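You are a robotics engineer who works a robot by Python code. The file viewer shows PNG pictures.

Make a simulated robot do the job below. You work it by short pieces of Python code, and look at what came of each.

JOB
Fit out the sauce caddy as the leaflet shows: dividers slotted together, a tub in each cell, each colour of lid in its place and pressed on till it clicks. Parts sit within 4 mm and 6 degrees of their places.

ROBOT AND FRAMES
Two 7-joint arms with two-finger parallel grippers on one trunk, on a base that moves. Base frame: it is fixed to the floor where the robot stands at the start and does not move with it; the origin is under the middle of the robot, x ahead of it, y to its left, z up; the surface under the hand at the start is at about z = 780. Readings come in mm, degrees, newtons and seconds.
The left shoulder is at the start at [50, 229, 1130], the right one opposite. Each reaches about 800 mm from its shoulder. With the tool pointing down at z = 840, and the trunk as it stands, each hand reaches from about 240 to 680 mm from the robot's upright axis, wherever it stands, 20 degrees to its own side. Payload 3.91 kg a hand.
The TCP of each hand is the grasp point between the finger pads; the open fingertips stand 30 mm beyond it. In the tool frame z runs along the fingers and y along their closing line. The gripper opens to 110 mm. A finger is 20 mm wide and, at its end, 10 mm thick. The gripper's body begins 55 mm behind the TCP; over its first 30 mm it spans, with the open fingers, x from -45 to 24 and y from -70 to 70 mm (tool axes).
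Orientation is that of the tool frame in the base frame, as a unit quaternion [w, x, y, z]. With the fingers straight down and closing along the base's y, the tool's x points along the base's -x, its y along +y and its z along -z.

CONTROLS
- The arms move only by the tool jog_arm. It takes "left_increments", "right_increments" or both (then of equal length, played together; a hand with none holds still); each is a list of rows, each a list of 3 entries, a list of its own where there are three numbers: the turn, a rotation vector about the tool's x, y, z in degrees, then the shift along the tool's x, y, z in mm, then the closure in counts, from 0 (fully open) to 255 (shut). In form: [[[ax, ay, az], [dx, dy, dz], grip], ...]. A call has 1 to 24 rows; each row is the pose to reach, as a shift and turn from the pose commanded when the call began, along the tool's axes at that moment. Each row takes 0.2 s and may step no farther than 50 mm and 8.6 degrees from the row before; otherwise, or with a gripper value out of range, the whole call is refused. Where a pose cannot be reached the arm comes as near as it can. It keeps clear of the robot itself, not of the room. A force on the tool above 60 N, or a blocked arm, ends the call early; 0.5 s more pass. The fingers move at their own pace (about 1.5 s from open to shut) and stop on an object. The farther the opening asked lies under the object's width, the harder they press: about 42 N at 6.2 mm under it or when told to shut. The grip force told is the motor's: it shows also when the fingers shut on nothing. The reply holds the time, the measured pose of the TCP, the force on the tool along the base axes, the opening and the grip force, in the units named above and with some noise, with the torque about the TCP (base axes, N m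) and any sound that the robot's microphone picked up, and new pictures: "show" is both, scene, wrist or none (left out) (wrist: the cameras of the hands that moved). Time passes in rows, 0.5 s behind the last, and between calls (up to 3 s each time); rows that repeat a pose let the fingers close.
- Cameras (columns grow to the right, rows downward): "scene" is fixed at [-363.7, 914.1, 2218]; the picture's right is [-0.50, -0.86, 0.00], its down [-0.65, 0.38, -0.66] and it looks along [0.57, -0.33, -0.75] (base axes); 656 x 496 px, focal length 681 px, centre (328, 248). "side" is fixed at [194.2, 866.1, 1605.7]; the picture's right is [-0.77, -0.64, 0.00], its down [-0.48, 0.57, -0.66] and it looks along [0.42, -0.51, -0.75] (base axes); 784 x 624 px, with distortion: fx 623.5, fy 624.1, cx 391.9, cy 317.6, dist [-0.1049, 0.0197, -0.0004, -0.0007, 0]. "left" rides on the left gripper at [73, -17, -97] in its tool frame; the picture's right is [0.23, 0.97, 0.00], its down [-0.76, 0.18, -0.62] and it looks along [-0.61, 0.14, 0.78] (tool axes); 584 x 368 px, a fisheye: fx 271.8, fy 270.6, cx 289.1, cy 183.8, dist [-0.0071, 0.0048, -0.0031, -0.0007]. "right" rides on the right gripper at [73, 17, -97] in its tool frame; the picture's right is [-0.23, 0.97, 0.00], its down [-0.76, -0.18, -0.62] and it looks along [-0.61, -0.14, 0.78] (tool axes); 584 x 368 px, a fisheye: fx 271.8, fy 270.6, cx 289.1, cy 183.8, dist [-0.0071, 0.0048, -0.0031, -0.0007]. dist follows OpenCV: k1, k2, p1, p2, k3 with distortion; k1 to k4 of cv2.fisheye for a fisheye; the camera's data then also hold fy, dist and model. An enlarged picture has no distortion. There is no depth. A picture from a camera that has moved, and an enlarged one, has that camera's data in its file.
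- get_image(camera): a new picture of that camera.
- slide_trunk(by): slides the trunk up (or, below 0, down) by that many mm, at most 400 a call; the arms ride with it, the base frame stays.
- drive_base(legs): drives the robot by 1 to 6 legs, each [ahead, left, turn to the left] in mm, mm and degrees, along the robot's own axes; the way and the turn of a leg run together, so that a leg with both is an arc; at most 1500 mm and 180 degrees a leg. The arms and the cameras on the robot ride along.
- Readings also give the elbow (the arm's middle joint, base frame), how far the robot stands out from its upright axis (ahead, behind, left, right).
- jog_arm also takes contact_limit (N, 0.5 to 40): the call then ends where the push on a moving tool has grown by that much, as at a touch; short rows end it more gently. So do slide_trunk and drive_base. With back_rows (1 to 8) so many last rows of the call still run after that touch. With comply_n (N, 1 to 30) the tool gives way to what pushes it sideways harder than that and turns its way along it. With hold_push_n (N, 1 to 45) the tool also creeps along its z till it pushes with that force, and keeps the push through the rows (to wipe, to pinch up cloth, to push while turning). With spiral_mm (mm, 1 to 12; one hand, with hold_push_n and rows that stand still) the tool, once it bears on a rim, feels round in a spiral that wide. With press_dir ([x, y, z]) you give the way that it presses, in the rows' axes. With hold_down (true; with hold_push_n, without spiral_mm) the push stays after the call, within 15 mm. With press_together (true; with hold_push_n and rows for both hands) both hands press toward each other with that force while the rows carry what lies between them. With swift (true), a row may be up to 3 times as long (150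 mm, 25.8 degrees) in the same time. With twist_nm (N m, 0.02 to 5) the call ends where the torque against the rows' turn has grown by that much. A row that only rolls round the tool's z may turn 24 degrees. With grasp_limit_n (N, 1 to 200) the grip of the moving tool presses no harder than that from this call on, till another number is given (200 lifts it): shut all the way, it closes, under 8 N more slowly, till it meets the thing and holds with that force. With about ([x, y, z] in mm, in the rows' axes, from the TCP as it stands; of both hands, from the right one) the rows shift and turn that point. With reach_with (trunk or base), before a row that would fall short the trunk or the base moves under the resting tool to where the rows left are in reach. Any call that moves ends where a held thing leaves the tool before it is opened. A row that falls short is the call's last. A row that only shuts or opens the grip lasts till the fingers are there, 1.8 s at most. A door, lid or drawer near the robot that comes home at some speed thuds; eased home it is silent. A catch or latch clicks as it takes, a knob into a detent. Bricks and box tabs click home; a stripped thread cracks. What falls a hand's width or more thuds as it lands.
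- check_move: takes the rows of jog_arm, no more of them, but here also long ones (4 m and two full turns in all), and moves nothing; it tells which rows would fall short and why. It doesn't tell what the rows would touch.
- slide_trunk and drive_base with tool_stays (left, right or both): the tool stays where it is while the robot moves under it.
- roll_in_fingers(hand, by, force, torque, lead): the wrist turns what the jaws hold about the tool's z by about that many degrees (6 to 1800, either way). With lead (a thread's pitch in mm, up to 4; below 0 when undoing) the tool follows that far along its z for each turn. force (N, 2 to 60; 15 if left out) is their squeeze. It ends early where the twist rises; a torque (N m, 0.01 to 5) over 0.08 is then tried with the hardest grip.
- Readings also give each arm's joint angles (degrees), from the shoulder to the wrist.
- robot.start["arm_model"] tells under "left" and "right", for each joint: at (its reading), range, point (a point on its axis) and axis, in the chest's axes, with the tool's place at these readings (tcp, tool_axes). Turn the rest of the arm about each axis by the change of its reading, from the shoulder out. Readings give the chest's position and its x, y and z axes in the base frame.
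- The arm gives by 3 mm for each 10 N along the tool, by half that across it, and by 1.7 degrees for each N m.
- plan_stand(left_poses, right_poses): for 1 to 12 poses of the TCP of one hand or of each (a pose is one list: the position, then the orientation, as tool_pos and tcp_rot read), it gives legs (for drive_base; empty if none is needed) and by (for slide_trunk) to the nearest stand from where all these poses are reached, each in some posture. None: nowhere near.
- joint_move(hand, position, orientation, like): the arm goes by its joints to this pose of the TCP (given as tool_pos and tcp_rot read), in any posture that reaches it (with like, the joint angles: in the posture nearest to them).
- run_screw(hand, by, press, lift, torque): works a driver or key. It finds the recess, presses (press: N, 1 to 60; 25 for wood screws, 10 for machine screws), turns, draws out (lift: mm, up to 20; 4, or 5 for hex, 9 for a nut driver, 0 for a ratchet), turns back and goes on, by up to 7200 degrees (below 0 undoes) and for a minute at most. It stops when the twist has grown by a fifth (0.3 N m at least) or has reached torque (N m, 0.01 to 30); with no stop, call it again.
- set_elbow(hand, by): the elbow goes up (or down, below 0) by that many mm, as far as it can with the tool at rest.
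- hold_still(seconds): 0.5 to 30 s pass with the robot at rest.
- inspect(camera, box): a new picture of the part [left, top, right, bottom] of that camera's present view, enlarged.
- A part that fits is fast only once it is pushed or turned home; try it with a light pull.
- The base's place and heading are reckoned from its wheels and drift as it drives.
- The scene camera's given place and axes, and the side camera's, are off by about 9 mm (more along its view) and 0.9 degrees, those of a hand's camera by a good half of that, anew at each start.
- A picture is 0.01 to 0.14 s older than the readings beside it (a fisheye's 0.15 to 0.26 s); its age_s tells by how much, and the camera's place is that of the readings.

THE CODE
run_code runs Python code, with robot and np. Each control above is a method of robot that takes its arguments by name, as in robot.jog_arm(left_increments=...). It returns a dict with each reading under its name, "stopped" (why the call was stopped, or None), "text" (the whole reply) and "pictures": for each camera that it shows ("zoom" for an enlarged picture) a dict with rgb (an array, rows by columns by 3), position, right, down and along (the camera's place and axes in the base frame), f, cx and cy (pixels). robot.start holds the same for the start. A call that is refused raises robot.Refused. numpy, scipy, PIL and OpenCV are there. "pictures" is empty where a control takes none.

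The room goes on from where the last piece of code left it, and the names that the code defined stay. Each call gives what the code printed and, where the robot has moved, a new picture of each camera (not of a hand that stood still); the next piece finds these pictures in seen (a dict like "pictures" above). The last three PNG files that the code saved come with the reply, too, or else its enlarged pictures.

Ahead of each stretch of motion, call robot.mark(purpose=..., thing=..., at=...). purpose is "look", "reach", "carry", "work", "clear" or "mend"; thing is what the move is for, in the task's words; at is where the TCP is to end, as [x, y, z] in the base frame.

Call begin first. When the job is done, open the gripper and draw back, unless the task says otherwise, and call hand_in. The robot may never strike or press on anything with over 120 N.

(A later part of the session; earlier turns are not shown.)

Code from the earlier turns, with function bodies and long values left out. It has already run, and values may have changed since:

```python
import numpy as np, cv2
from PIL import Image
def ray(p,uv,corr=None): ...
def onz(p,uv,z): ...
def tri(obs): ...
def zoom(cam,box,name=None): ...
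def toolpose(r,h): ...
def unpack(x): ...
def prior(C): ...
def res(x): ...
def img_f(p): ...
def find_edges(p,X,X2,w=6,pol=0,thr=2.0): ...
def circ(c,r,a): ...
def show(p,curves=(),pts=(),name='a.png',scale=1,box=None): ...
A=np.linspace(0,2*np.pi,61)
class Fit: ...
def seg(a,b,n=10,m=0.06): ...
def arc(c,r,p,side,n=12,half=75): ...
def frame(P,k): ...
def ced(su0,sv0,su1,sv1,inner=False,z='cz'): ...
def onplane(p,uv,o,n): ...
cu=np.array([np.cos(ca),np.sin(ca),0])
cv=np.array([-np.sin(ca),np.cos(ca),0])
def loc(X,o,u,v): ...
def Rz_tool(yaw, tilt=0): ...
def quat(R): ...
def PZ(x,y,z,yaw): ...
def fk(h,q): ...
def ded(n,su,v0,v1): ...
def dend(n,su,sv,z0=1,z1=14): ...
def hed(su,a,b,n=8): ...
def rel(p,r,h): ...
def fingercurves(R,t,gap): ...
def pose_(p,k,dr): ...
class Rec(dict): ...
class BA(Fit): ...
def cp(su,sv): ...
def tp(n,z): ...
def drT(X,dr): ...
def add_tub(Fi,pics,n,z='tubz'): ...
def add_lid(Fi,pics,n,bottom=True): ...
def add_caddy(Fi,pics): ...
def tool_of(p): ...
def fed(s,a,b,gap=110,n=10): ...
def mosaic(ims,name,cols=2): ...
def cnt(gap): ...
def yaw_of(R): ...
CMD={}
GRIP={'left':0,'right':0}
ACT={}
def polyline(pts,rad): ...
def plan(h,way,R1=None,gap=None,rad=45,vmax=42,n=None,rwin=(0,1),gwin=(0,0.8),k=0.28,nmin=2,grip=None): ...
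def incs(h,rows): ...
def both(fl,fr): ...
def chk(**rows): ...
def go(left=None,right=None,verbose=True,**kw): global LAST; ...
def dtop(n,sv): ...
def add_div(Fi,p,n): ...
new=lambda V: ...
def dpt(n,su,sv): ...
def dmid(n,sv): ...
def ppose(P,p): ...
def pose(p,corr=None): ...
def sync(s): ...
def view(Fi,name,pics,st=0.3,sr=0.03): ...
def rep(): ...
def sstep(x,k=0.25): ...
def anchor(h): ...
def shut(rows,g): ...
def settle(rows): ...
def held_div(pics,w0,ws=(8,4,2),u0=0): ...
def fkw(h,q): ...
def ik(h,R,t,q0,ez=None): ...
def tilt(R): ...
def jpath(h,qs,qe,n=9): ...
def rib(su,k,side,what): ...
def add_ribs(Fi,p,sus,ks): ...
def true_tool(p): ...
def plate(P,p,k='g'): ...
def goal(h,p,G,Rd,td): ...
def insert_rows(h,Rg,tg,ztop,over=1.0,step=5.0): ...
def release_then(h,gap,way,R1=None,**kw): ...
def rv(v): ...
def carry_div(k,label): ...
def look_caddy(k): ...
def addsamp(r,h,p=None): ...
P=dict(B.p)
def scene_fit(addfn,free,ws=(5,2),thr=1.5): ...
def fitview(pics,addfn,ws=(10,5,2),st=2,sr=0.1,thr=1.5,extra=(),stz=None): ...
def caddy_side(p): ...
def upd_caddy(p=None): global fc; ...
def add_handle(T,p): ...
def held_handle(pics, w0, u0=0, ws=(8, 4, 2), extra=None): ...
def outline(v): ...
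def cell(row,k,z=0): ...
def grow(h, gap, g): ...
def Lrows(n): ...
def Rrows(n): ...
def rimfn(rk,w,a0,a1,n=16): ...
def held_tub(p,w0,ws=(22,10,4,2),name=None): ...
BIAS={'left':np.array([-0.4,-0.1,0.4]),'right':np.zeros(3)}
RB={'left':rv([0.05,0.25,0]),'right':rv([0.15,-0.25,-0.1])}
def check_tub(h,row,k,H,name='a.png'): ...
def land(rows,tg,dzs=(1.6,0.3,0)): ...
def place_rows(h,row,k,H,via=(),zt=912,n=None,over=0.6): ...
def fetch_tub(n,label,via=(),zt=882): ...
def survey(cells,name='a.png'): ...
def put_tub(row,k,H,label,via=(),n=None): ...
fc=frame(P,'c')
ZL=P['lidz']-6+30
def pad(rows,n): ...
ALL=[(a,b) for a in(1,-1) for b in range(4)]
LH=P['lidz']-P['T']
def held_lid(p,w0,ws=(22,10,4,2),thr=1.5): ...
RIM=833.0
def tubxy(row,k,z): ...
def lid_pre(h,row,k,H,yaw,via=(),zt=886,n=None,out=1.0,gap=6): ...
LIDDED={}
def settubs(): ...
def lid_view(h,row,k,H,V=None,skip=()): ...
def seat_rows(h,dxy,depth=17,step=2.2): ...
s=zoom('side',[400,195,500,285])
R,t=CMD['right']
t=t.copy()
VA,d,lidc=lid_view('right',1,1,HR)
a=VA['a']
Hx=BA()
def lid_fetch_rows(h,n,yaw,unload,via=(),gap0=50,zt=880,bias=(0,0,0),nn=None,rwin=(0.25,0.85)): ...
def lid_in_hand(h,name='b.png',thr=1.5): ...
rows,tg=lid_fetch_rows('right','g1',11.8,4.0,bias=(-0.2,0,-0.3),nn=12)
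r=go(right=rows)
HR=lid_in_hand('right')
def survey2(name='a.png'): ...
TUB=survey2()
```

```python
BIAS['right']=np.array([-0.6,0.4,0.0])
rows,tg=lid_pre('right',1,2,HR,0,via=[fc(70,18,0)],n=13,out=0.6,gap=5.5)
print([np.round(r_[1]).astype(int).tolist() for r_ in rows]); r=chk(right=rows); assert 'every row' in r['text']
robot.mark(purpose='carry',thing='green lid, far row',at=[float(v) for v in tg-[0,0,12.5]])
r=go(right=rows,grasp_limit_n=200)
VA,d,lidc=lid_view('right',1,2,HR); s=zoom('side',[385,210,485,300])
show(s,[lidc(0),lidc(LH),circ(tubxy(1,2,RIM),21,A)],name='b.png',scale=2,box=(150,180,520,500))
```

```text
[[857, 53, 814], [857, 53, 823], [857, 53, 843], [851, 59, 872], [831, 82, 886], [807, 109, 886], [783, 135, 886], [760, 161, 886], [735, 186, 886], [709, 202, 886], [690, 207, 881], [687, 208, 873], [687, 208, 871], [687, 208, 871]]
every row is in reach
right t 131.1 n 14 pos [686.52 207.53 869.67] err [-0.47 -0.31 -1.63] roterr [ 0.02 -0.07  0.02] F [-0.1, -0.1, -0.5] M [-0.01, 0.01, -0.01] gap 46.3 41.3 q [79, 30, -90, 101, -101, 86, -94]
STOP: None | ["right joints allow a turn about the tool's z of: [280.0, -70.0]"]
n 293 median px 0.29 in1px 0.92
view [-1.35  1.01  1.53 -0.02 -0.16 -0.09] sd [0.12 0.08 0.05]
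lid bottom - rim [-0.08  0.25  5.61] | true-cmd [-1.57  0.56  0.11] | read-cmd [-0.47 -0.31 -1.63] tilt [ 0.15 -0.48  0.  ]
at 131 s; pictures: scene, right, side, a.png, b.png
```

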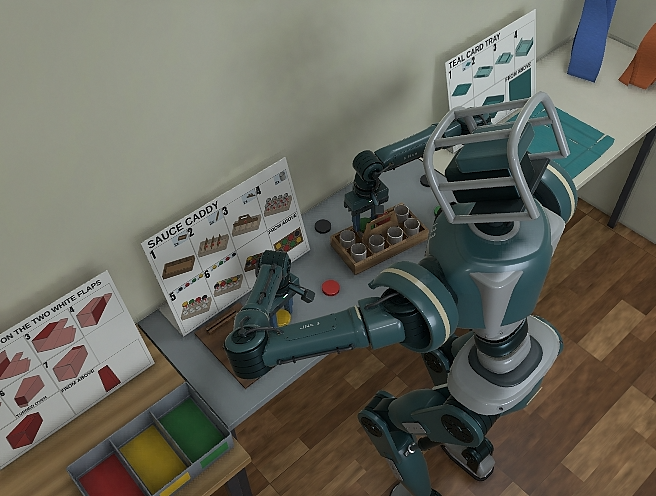

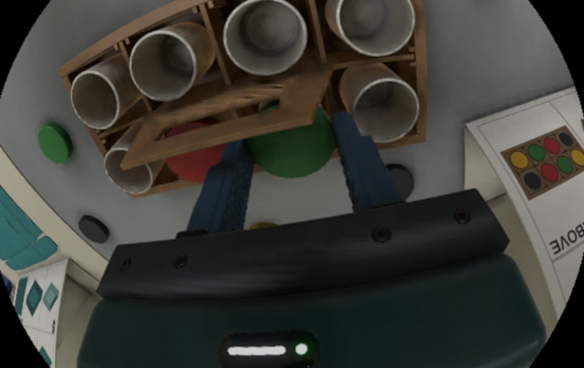

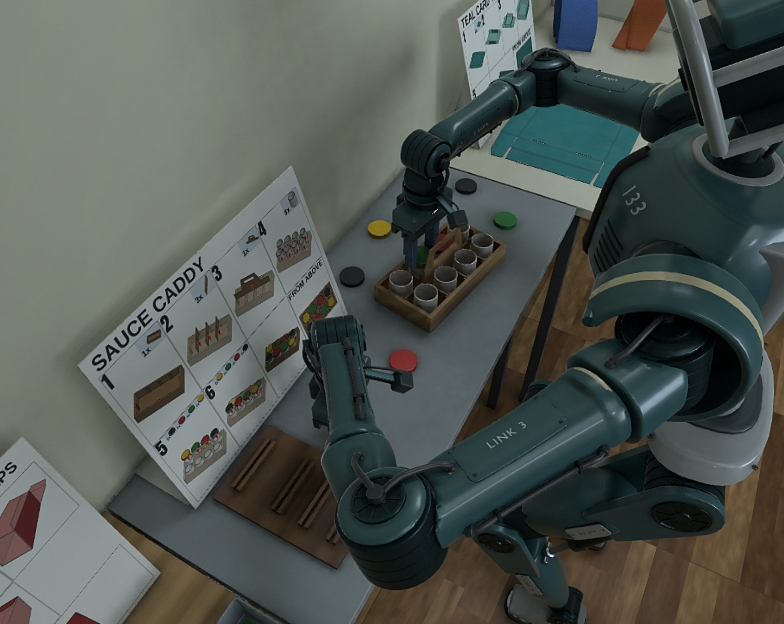

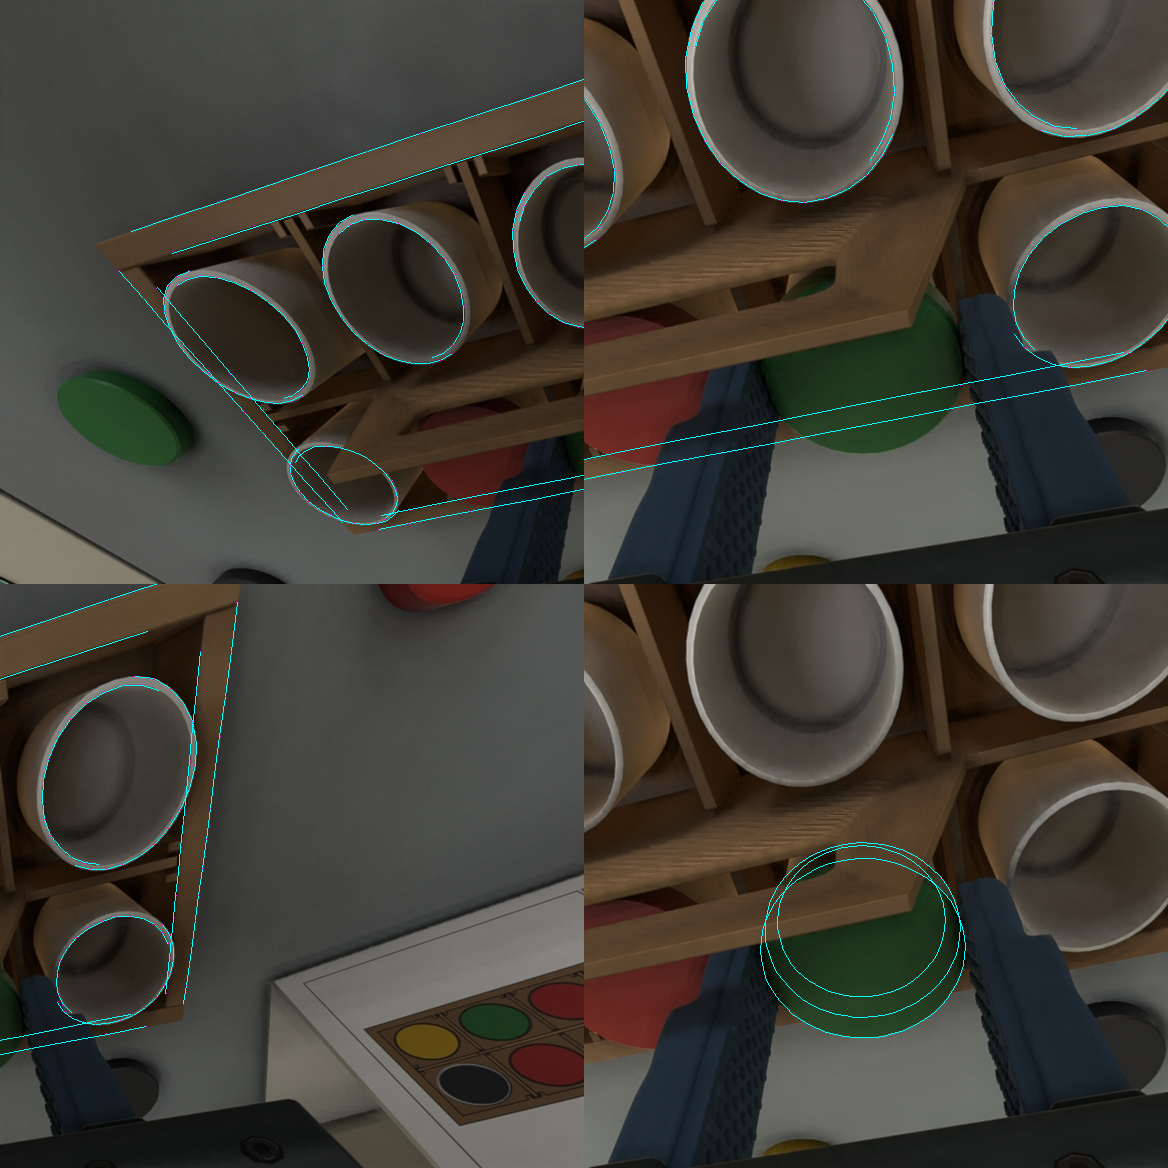

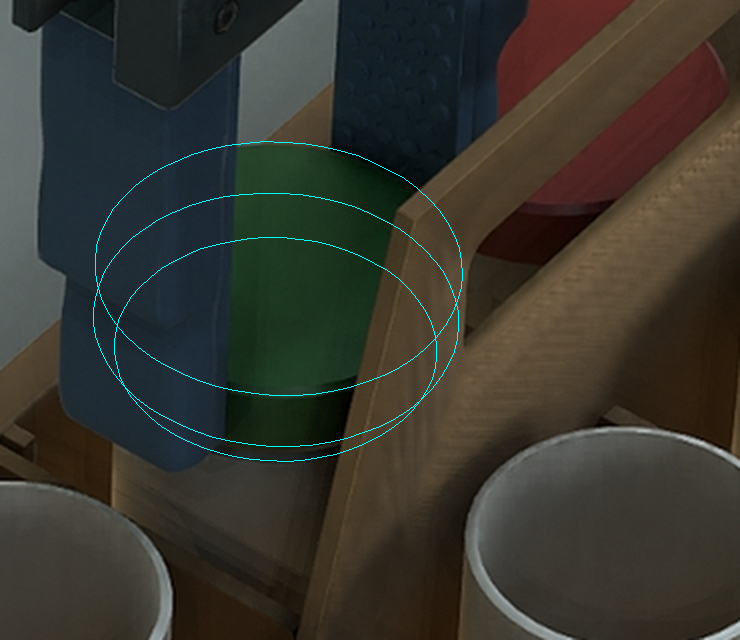

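```python
def press_lid(h,dxy,label,depth=20,limit=10):
    rows=seat_rows(h,dxy,depth=depth); robot.mark(purpose='work',thing=label,at=[float(v) for v in rows[0][1]-[0,0,11.5]])
    r=go(**{h:rows},contact_limit=limit)
    if r['stopped']: CMD[h]=(rows[-1][0],np.r_[rows[-1][1][:2],ACT[h][1][2]+ZB[h]])
    return r
ZB={'right':0.3,'left':-0.8}
r=press_lid('right',(0.15,-0.2),'press the green lid on, far row')
VA,d,lidc=lid_view('right',1,2,HR); s=zoom('side',[385,210,485,300])
show(s,[lidc(0),lidc(LH)],name='b.png',scale=2,box=(150,180,520,500))
```

```text
right t 133.7 n 10 pos [686.92 207.75 858.06] err [-0.22  0.11  6.77] roterr [-0.   -0.06  0.07] F [0.6, 0.5, 1.9] M [0.01, 0.04, -0.01] gap 46.3 41.0 q [78, 30, -91, 101, -102, 85, -94]
STOP: stopped in row 10 (right hand): the force on the tool changed by as much as was asked; the commanded pose now lies on the row's line, as far along as the tool got | ["right joints allow a turn about the tool's z of: [280.0, -80.0]", 'heard: snap', "stopped in row 10 (right hand): the force on the tool changed by as much as was asked; the commanded pose now lies on the row's line, as far along as the tool got"]
n 287 median px 0.32 in1px 0.89
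view [-1.73  0.79  1.39 -0.04 -0.11 -0.09] sd [0.1  0.07 0.05]
lid bottom - rim [-0.17  0.19 -6.19] | true-cmd [-1.78  0.72  1.24] | read-cmd [-0.22  0.11 -0.3 ] tilt [ 0.11 -0.43  0.  ]
at 134 s; pictures: scene, right, side, a.png, b.png
```

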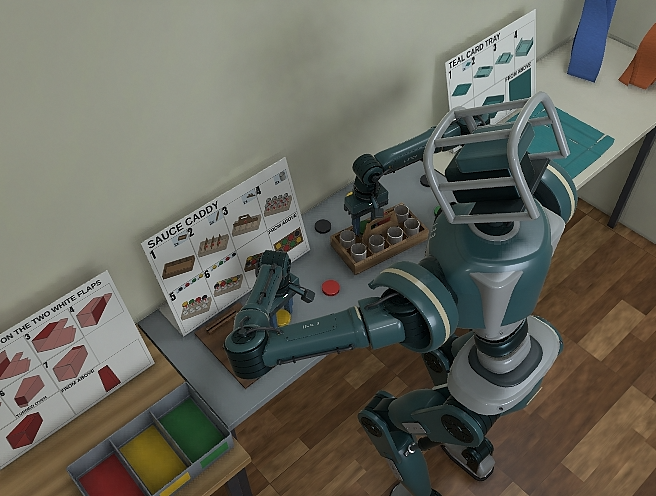

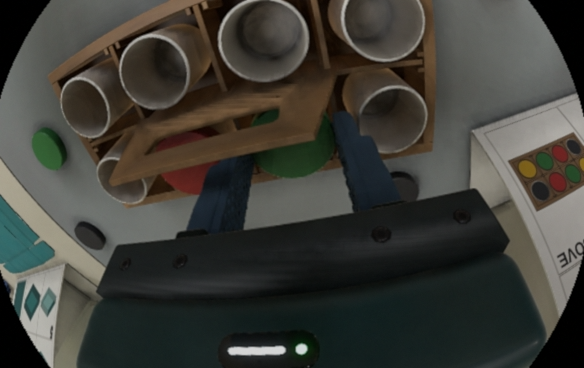

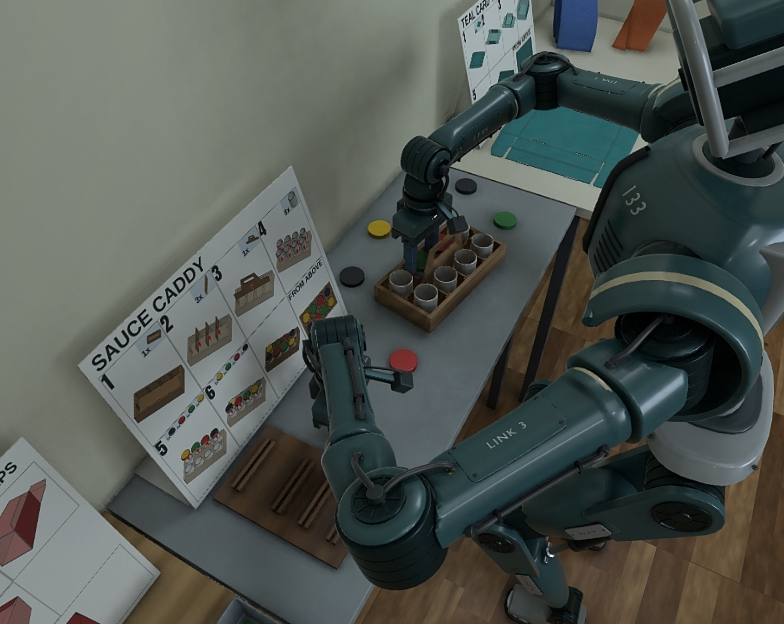

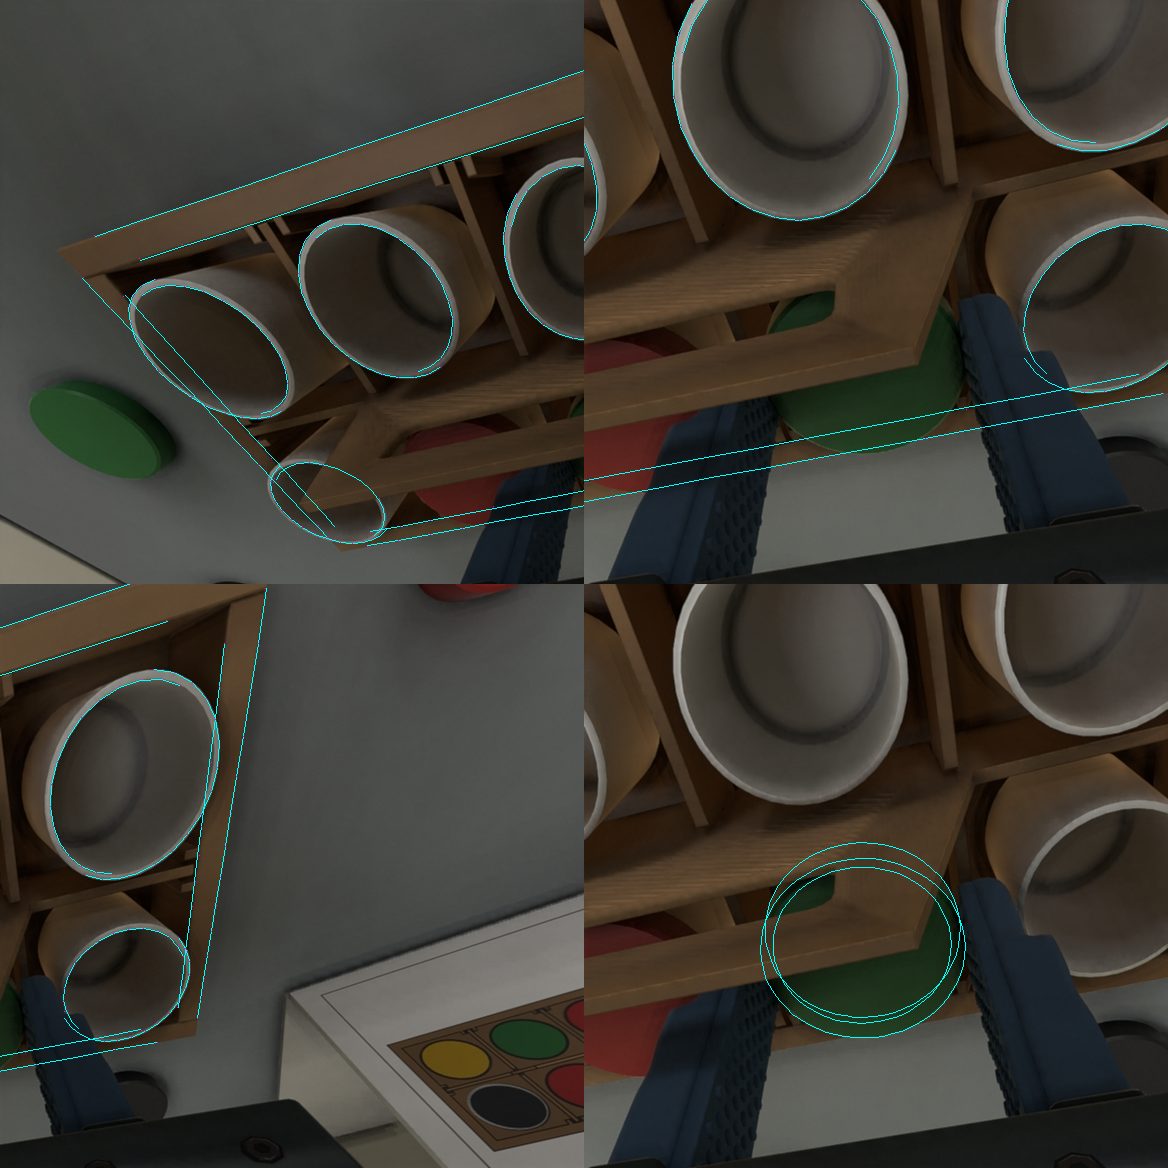

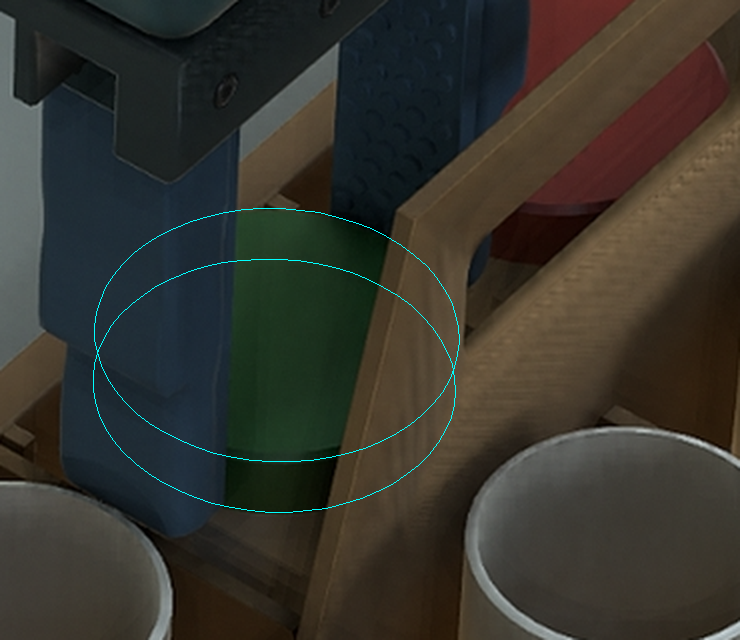

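```python
LIDDED[(1,2)]='green'
R,t=CMD['right']; robot.mark(purpose='clear',thing='green lid, far row',at=[float(v) for v in t])
r=go(right=[(R,t,136)])
s2=zoom('side',[385,210,485,300]); a2=zoom('right',[190,20,400,230])
def blend(p,q): 
    a=p['rgb'].astype(float).mean(2); b=q['rgb'].astype(float).mean(2); return Image.fromarray(np.clip(np.dstack([a,b,b])*1.6,0,255).astype(np.uint8))
mosaic([blend(s,s2),blend(VA['a'],a2)],'a.png')
```

```text
right t 134.2 n 1 pos [685.73 206.89 858.71] err [-1.41 -0.75  0.34] roterr [ 0.02 -0.03 -0.01] F [-0.1, -0.2, -0.4] M [-0.03, 0.02, 0.02] gap 51.4 0.0 q [78, 30, -91, 101, -102, 85, -94]
STOP: None | ["right joints allow a turn about the tool's z of: [280.0, -80.0]"]
at 134 s; pictures: scene, right, side, a.png
```

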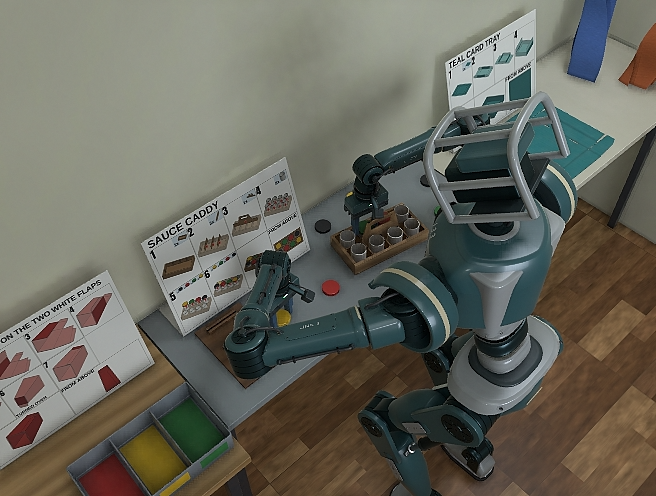

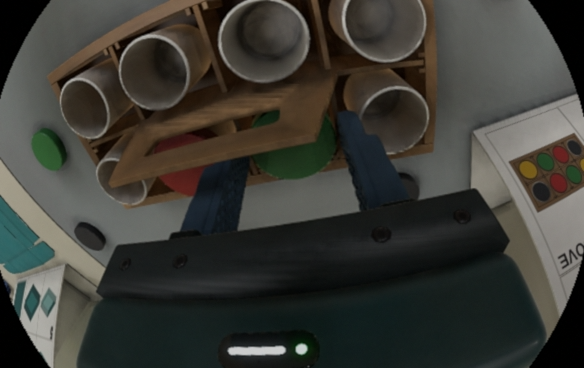

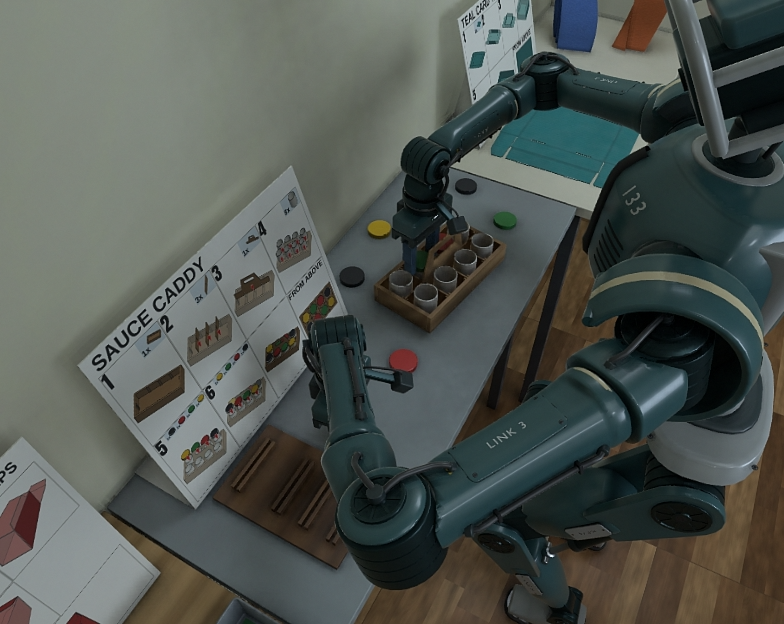

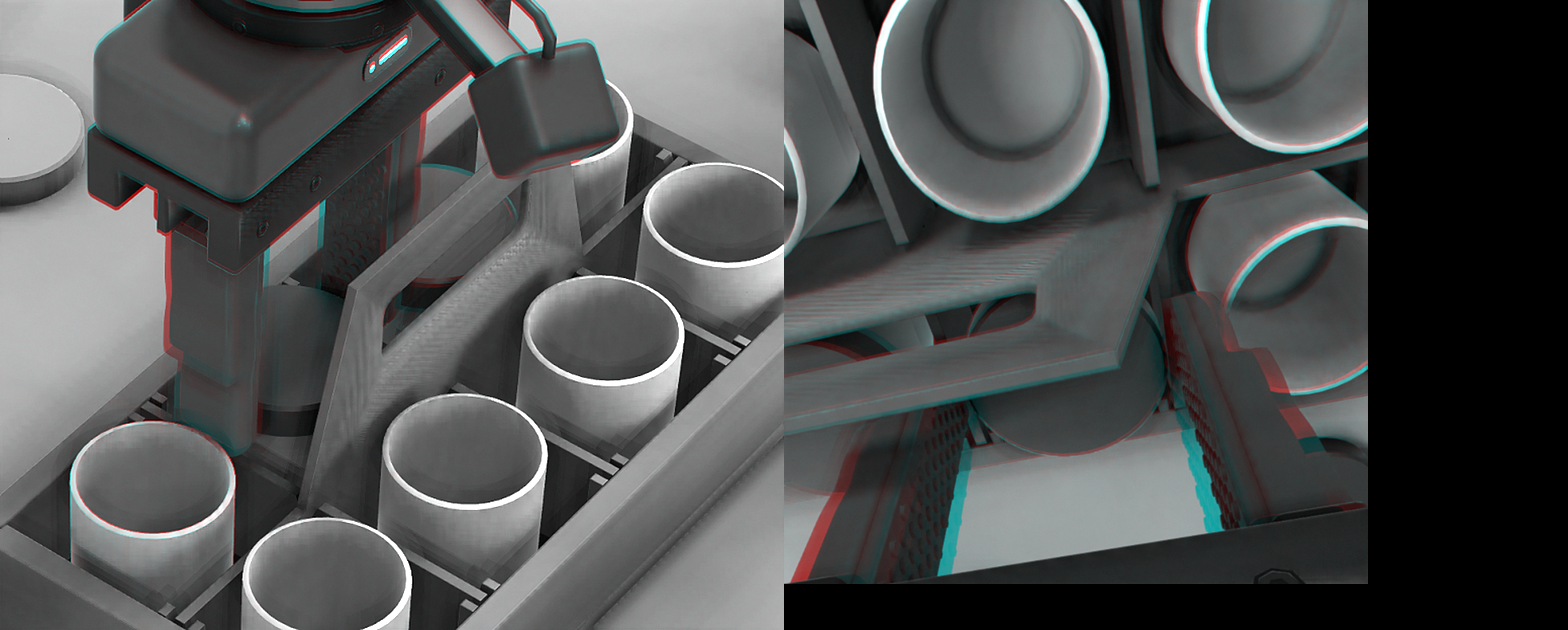

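```python
def pairfit(p):
    settubs(); P['z11']=P['lz']
    def add(T):
        add_tub(T,[p],'q13','rim'); add_tub(T,[p],'q-13','rim')
        T.edge([p],lambda P,p:arc([P['q11x'],P['q11y'],P['lz']+0.3],23.5,p,'far',40,110)); T.edge([p],lambda P,p:arc([P['q11x'],P['q11y'],P['lz']],23.7,p,'near',40,100))
    T=scene_fit(add,{k:2 for k in('q13x','q13y','q11x','q11y','q-13x','q-13y')},ws=(6,3,1.5),thr=2.5)
    print([round(T.p[k]-P[k],2) for k in('q13x','q13y','q11x','q11y','q-13x','q-13y')]); return T
T1=pairfit(s); T2=pairfit(s2)
z1=zoom('right',[320,85,400,165]); z2=zoom('right',[150,120,250,220])
Rt,tt=true_tool(dict(a2,view=VA['a']['view']))
mosaic([T2.draw(s2,'a.png',1),Image.fromarray(np.clip(z1['rgb']*1.8,0,255).astype(np.uint8)),Image.fromarray(np.clip(z2['rgb']*1.8,0,255).astype(np.uint8))],'a.png',3)
```

```text
n 83 median px 0.23 in1px 0.98
[-0.08, 0.13, -0.18, -0.19, -0.13, 0.19]
n 89 median px 0.27 in1px 0.96
[-0.08, 0.48, -0.01, -1.99, -0.13, 0.19]
at 134 s; pictures: none, as the robot has not moved
```

```python
V={'a':zoom('right',[190,20,400,230]),'b':zoom('right',[60,0,260,220]),'c':zoom('right',[320,0,520,220])}
TUB[(1,1)]=(TUB[(1,1)][0]+0.1,TUB[(1,1)][1]-1.8); TUB[(1,3)]=(TUB[(1,3)][0],TUB[(1,3)][1]+0.35)
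VA,d,lidc=lid_view('right',1,2,HR,V)
Rt,tt=true_tool(V['a']); print('hand in caddy',loc(tt,fc(0,0,0),cu,cv))
z1=zoom('right',[325,90,405,170]); z2=zoom('right',[150,120,250,220]); z3=zoom('side',[405,225,465,285])
for z in (z1,z2): z['view']=V['a']['view']
fcv=fingercurves(Rt,tt,51.4)
br=lambda im:Image.fromarray(np.clip(np.array(im)*1.7,0,255).astype(np.uint8))
mosaic([br(show(z1,fcv+[circ(tubxy(1,3,RIM),21,A)],name='t.png')),br(show(z2,fcv+[circ(tubxy(1,1,P['lz']),23.7,A)],name='t.png')),br(Image.fromarray(z3['rgb']))],'m1.png',3)
```

```text
n 285 median px 0.31 in1px 0.89
view [-0.73  1.43 -0.23 -0.08 -0.14 -0.04] sd [0.1  0.07 0.05]
lid bottom - rim [-0.3  -0.05 -7.12] | true-cmd [-1.9   0.49  0.31] | read-cmd [-1.41 -0.75  0.34] tilt [ 0.09 -0.42  0.  ]
hand in caddy [[ 27.8   29.79 858.67]]
at 134 s; pictures: a.png, t.png
```

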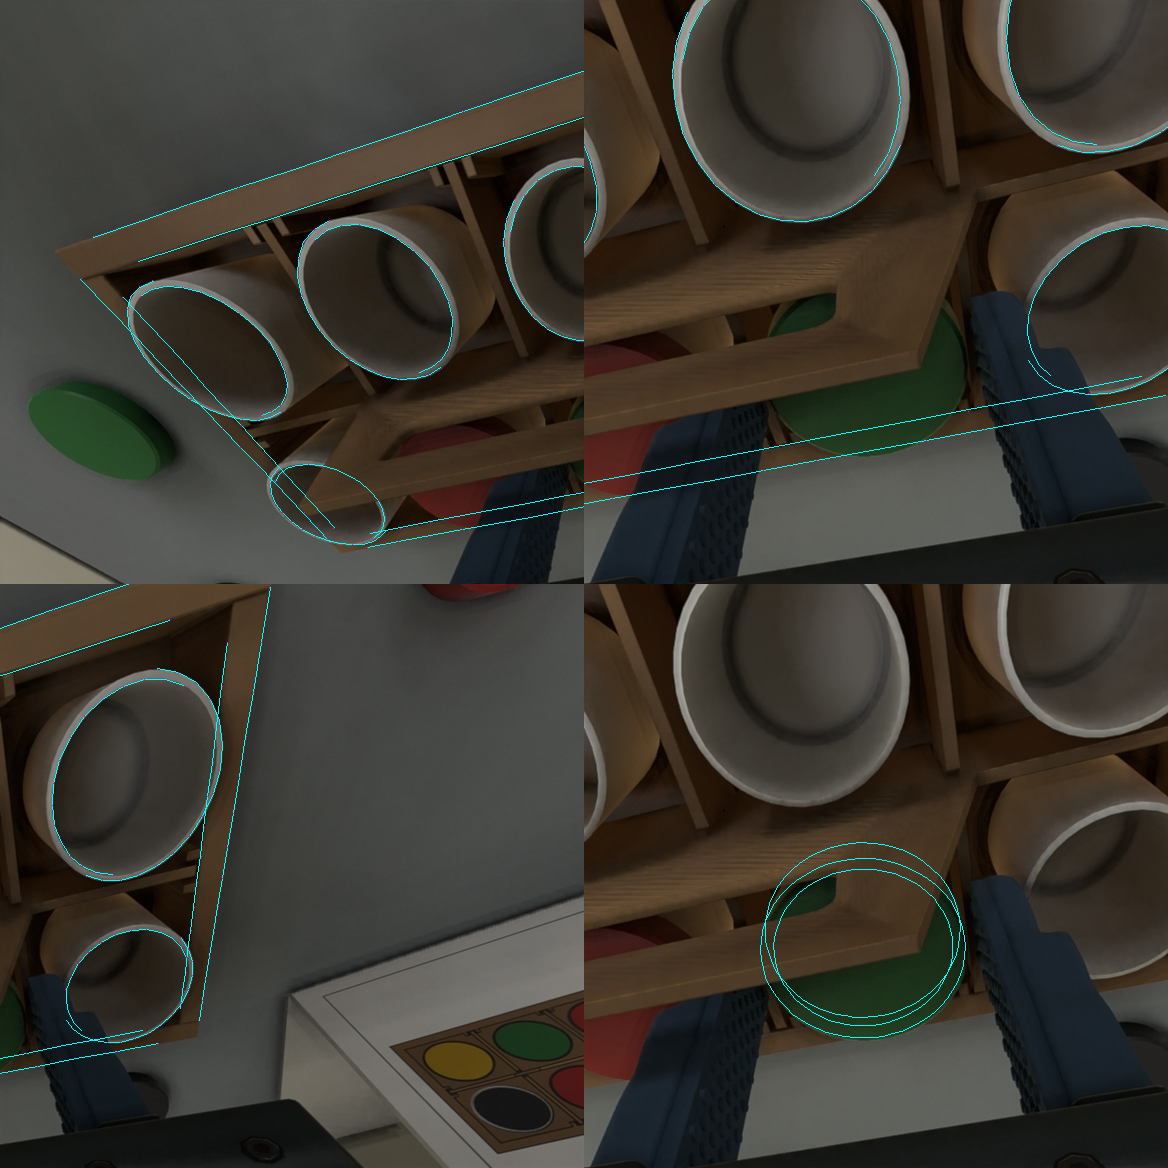

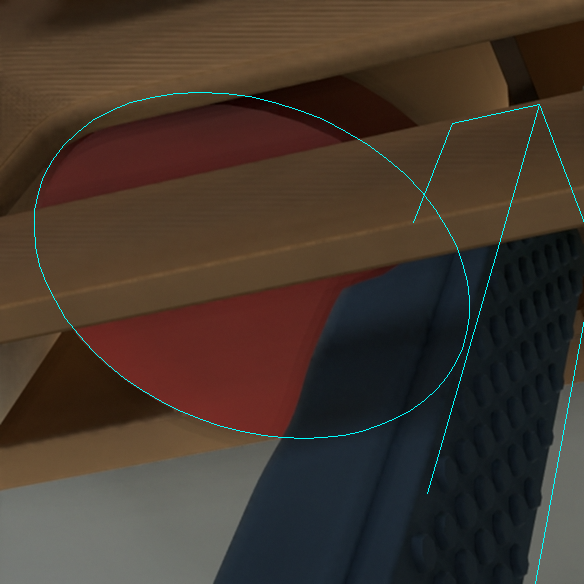

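```python
R,t=CMD['right']; t=t.copy(); robot.mark(purpose='clear',thing='green lid, far row',at=[float(v) for v in t+[0,0,15]])
r=go(right=[(R,t+[0,0,z],136) for z in (2.5,6,11,15)])
s3=zoom('side',[385,210,485,300]); T2=pairfit(s3); mosaic([blend(s2,s3),T2.draw(s3,'m.png',1)],'m.png')
```

```text
right t 135.3 n 4 pos [686.02 207.26 873.41] err [-1.12 -0.38  0.04] roterr [-0.01 -0.02  0.01] F [0.4, -0.2, 0.1] M [-0.07, 0.01, 0.03] gap 51.4 0.1 q [79, 30, -90, 101, -100, 87, -94]
STOP: None | ["right joints allow a turn about the tool's z of: [280.0, -70.0]"]
n 86 median px 0.23 in1px 0.95
[-0.08, 0.13, -0.22, -0.19, -0.13, 0.19]
at 135 s; pictures: scene, right, side, m.png
```

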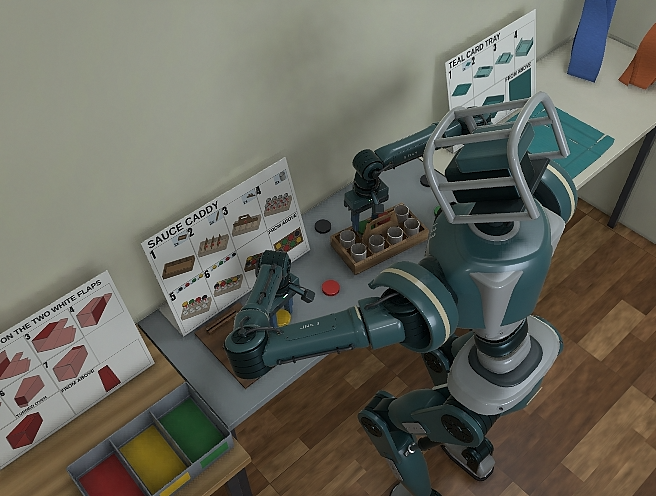

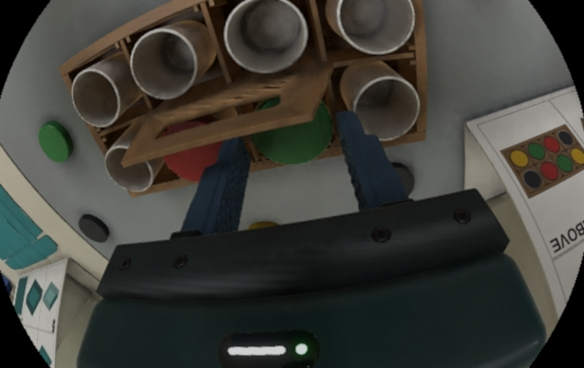

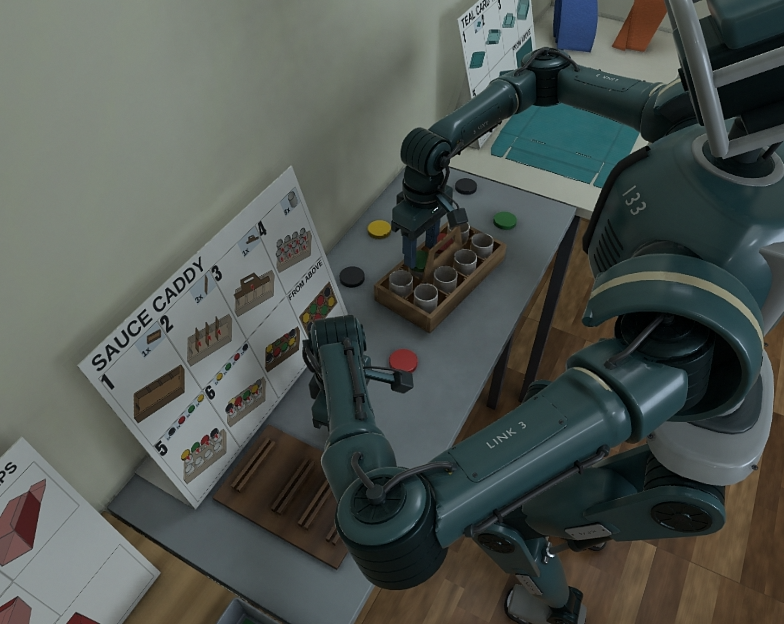

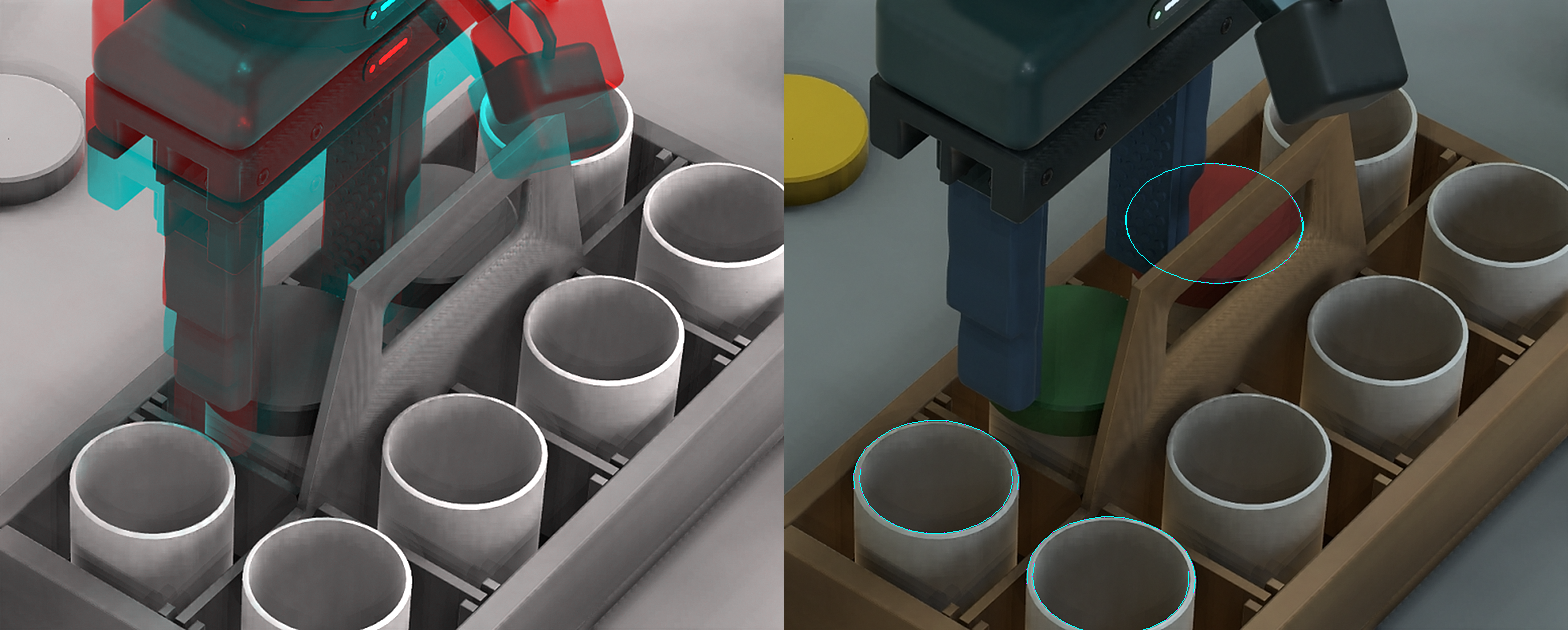

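```python
tg=tubxy(1,1,P['lz']+1+30)+[1.2,-0.5,0]
robot.mark(purpose='mend',thing='tub with the red lid, far row',at=[float(v) for v in tg])
rows=plan('right',[[tg[0],tg[1],872],[tg[0],tg[1],870]],grip=250,n=6,rad=3,k=0.4,gwin=(0,0.7)); r=go(right=rows)
R,t=CMD['right']; t=t.copy()
r=go(right=[(R,t-[0,0,z],250) for z in (1.5,3,4.5,6,7.5)],contact_limit=2.5)
if r['stopped']: CMD['right']=(R,np.r_[t[:2],ACT['right'][1][2]+0.3])
s4=zoom('side',[400,195,500,285],'m.png')
```

```text
right t 137.1 n 6 pos [687.97 144.28 869.76] err [-0.53 -1.26 -0.24] roterr [ 0.08 -0.16  0.05] F [-0.5, 0.1, -0.3] M [-0.01, -0.02, 0.02] gap 8.1 0.1 q [78, 41, -90, 109, -101, 86, -98]
STOP: None | ["right joints allow a turn about the tool's z of: [270.0, -70.0]"]
right t 138.5 n 5 pos [687.91 146.04 867.07] err [-0.59  0.51  4.57] roterr [ 0.04 -0.08 -0.07] F [0.0, -0.7, 1.0] M [-0.03, 0.0, 0.02] gap 2.2 0.2 q [78, 41, -90, 109, -101, 85, -98]
STOP: stopped in row 4 (right hand): the force on the tool changed by as much as was asked; the commanded pose now lies on the row's line, as far along as the tool got | ["right joints allow a turn about the tool's z of: [280.0, -70.0]", "stopped in row 4 (right hand): the force on the tool changed by as much as was asked; the commanded pose now lies on the row's line, as far along as the tool got"]
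at 138 s; pictures: scene, right, side, m.png
```

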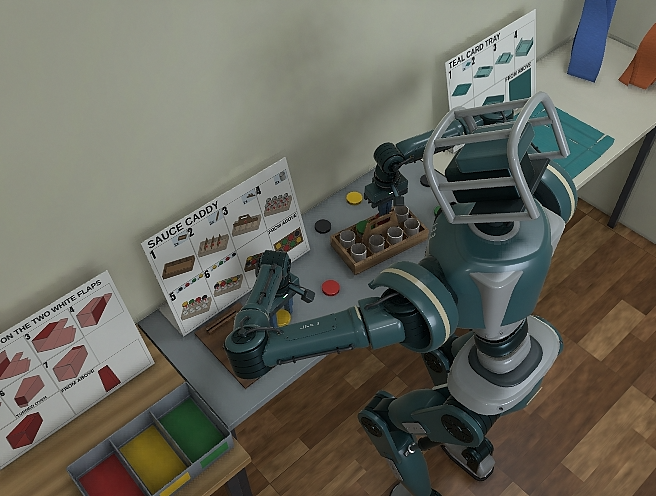

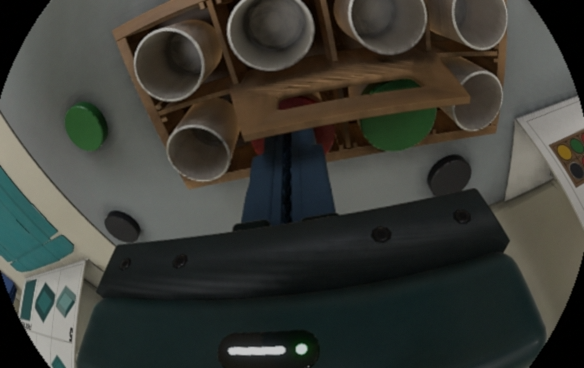

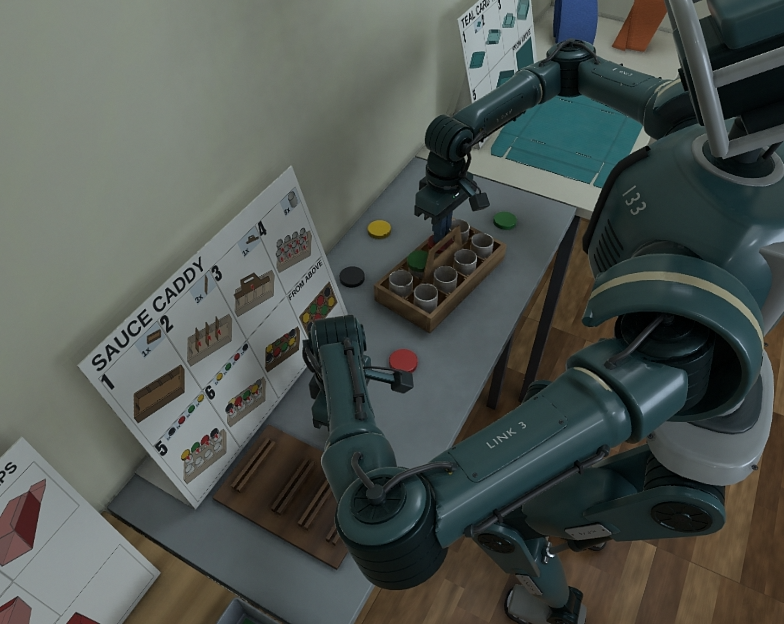

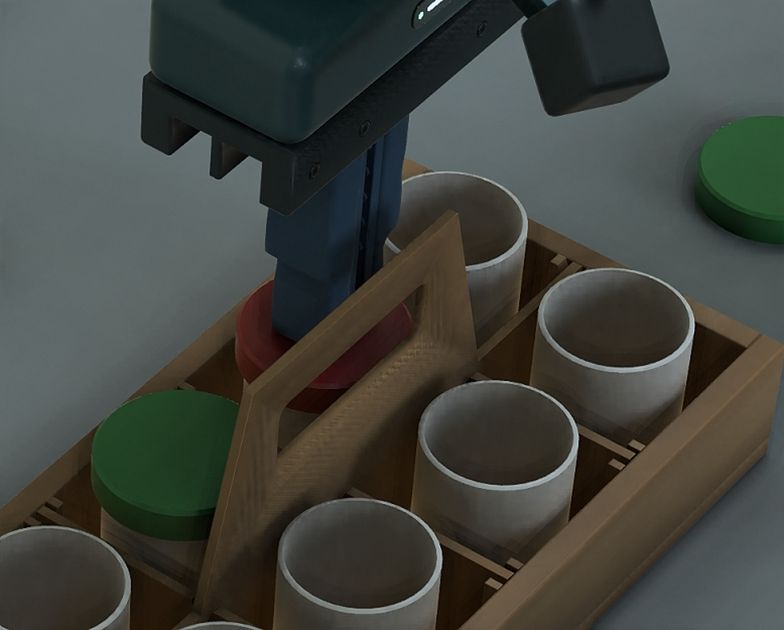

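```python
def lidfit(p,cells):
    settubs()
    def add(T):
        for (a,b) in cells:
            n=f'q{a}{b}'
            T.edge([p],lambda P,p,n=n:arc([P[n+'x'],P[n+'y'],P['lz']+0.3],23.5,p,'far',40,110)); T.edge([p],lambda P,p,n=n:arc([P[n+'x'],P[n+'y'],P['lz']],23.7,p,'near',40,100))
    T=scene_fit(add,{f'q{a}{b}{c}':3 for a,b in cells for c in 'xy'},ws=(9,4,1.5),thr=2.5)
    for a,b in cells:
        u,v,_=loc(np.array([T.p[f'q{a}{b}x'],T.p[f'q{a}{b}y'],0]),fc(0,0,0),cu,cv)[0]; print((a,b),'du %.1f dv %.1f'%(u-a*28.5,v-[-85.7,-28.6,28.6,85.7][b]))
    return T
ca=np.radians(P['ca']); cu=np.array([np.cos(ca),np.sin(ca),0]); cv=np.array([-np.sin(ca),np.cos(ca),0])
T=lidfit(s4,[(1,1),(1,2)])
R,t=CMD['right']; t=t.copy(); robot.mark(purpose='mend',thing='tub with the red lid, far row',at=[float(v) for v in t+3.2*cv])
r=go(right=[(R,t-[0,0,0.9]+d*cv,250) for d in (0,1.2,2.4,3.3)])
TUB[(1,1)]=(TUB[(1,1)][0],TUB[(1,1)][1]+2.8)
s5=zoom('side',[400,195,500,285]); T=lidfit(s5,[(1,1),(1,2)]); mosaic([blend(s4,s5),T.draw(s5,'m.png',1)],'m.png')
```

```text
n 83 median px 0.29 in1px 0.87
(1, 1) du 0.1 dv -3.6
(1, 2) du 0.8 dv 1.2
right t 139.6 n 4 pos [689.22 148.13 866.45] err [ 0.79 -0.71 -0.03] roterr [ 0.01 -0.13  0.04] F [0.0, -0.8, 1.2] M [-0.02, 0.01, -0.05] gap 2.2 0.5 q [78, 41, -90, 108, -101, 85, -98]
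STOP: None | ["right joints allow a turn about the tool's z of: [280.0, -70.0]"]
n 78 median px 0.24 in1px 0.90
(1, 1) du 0.3 dv -0.3
(1, 2) du 0.8 dv 1.3
at 140 s; pictures: scene, right, side, m.png
```

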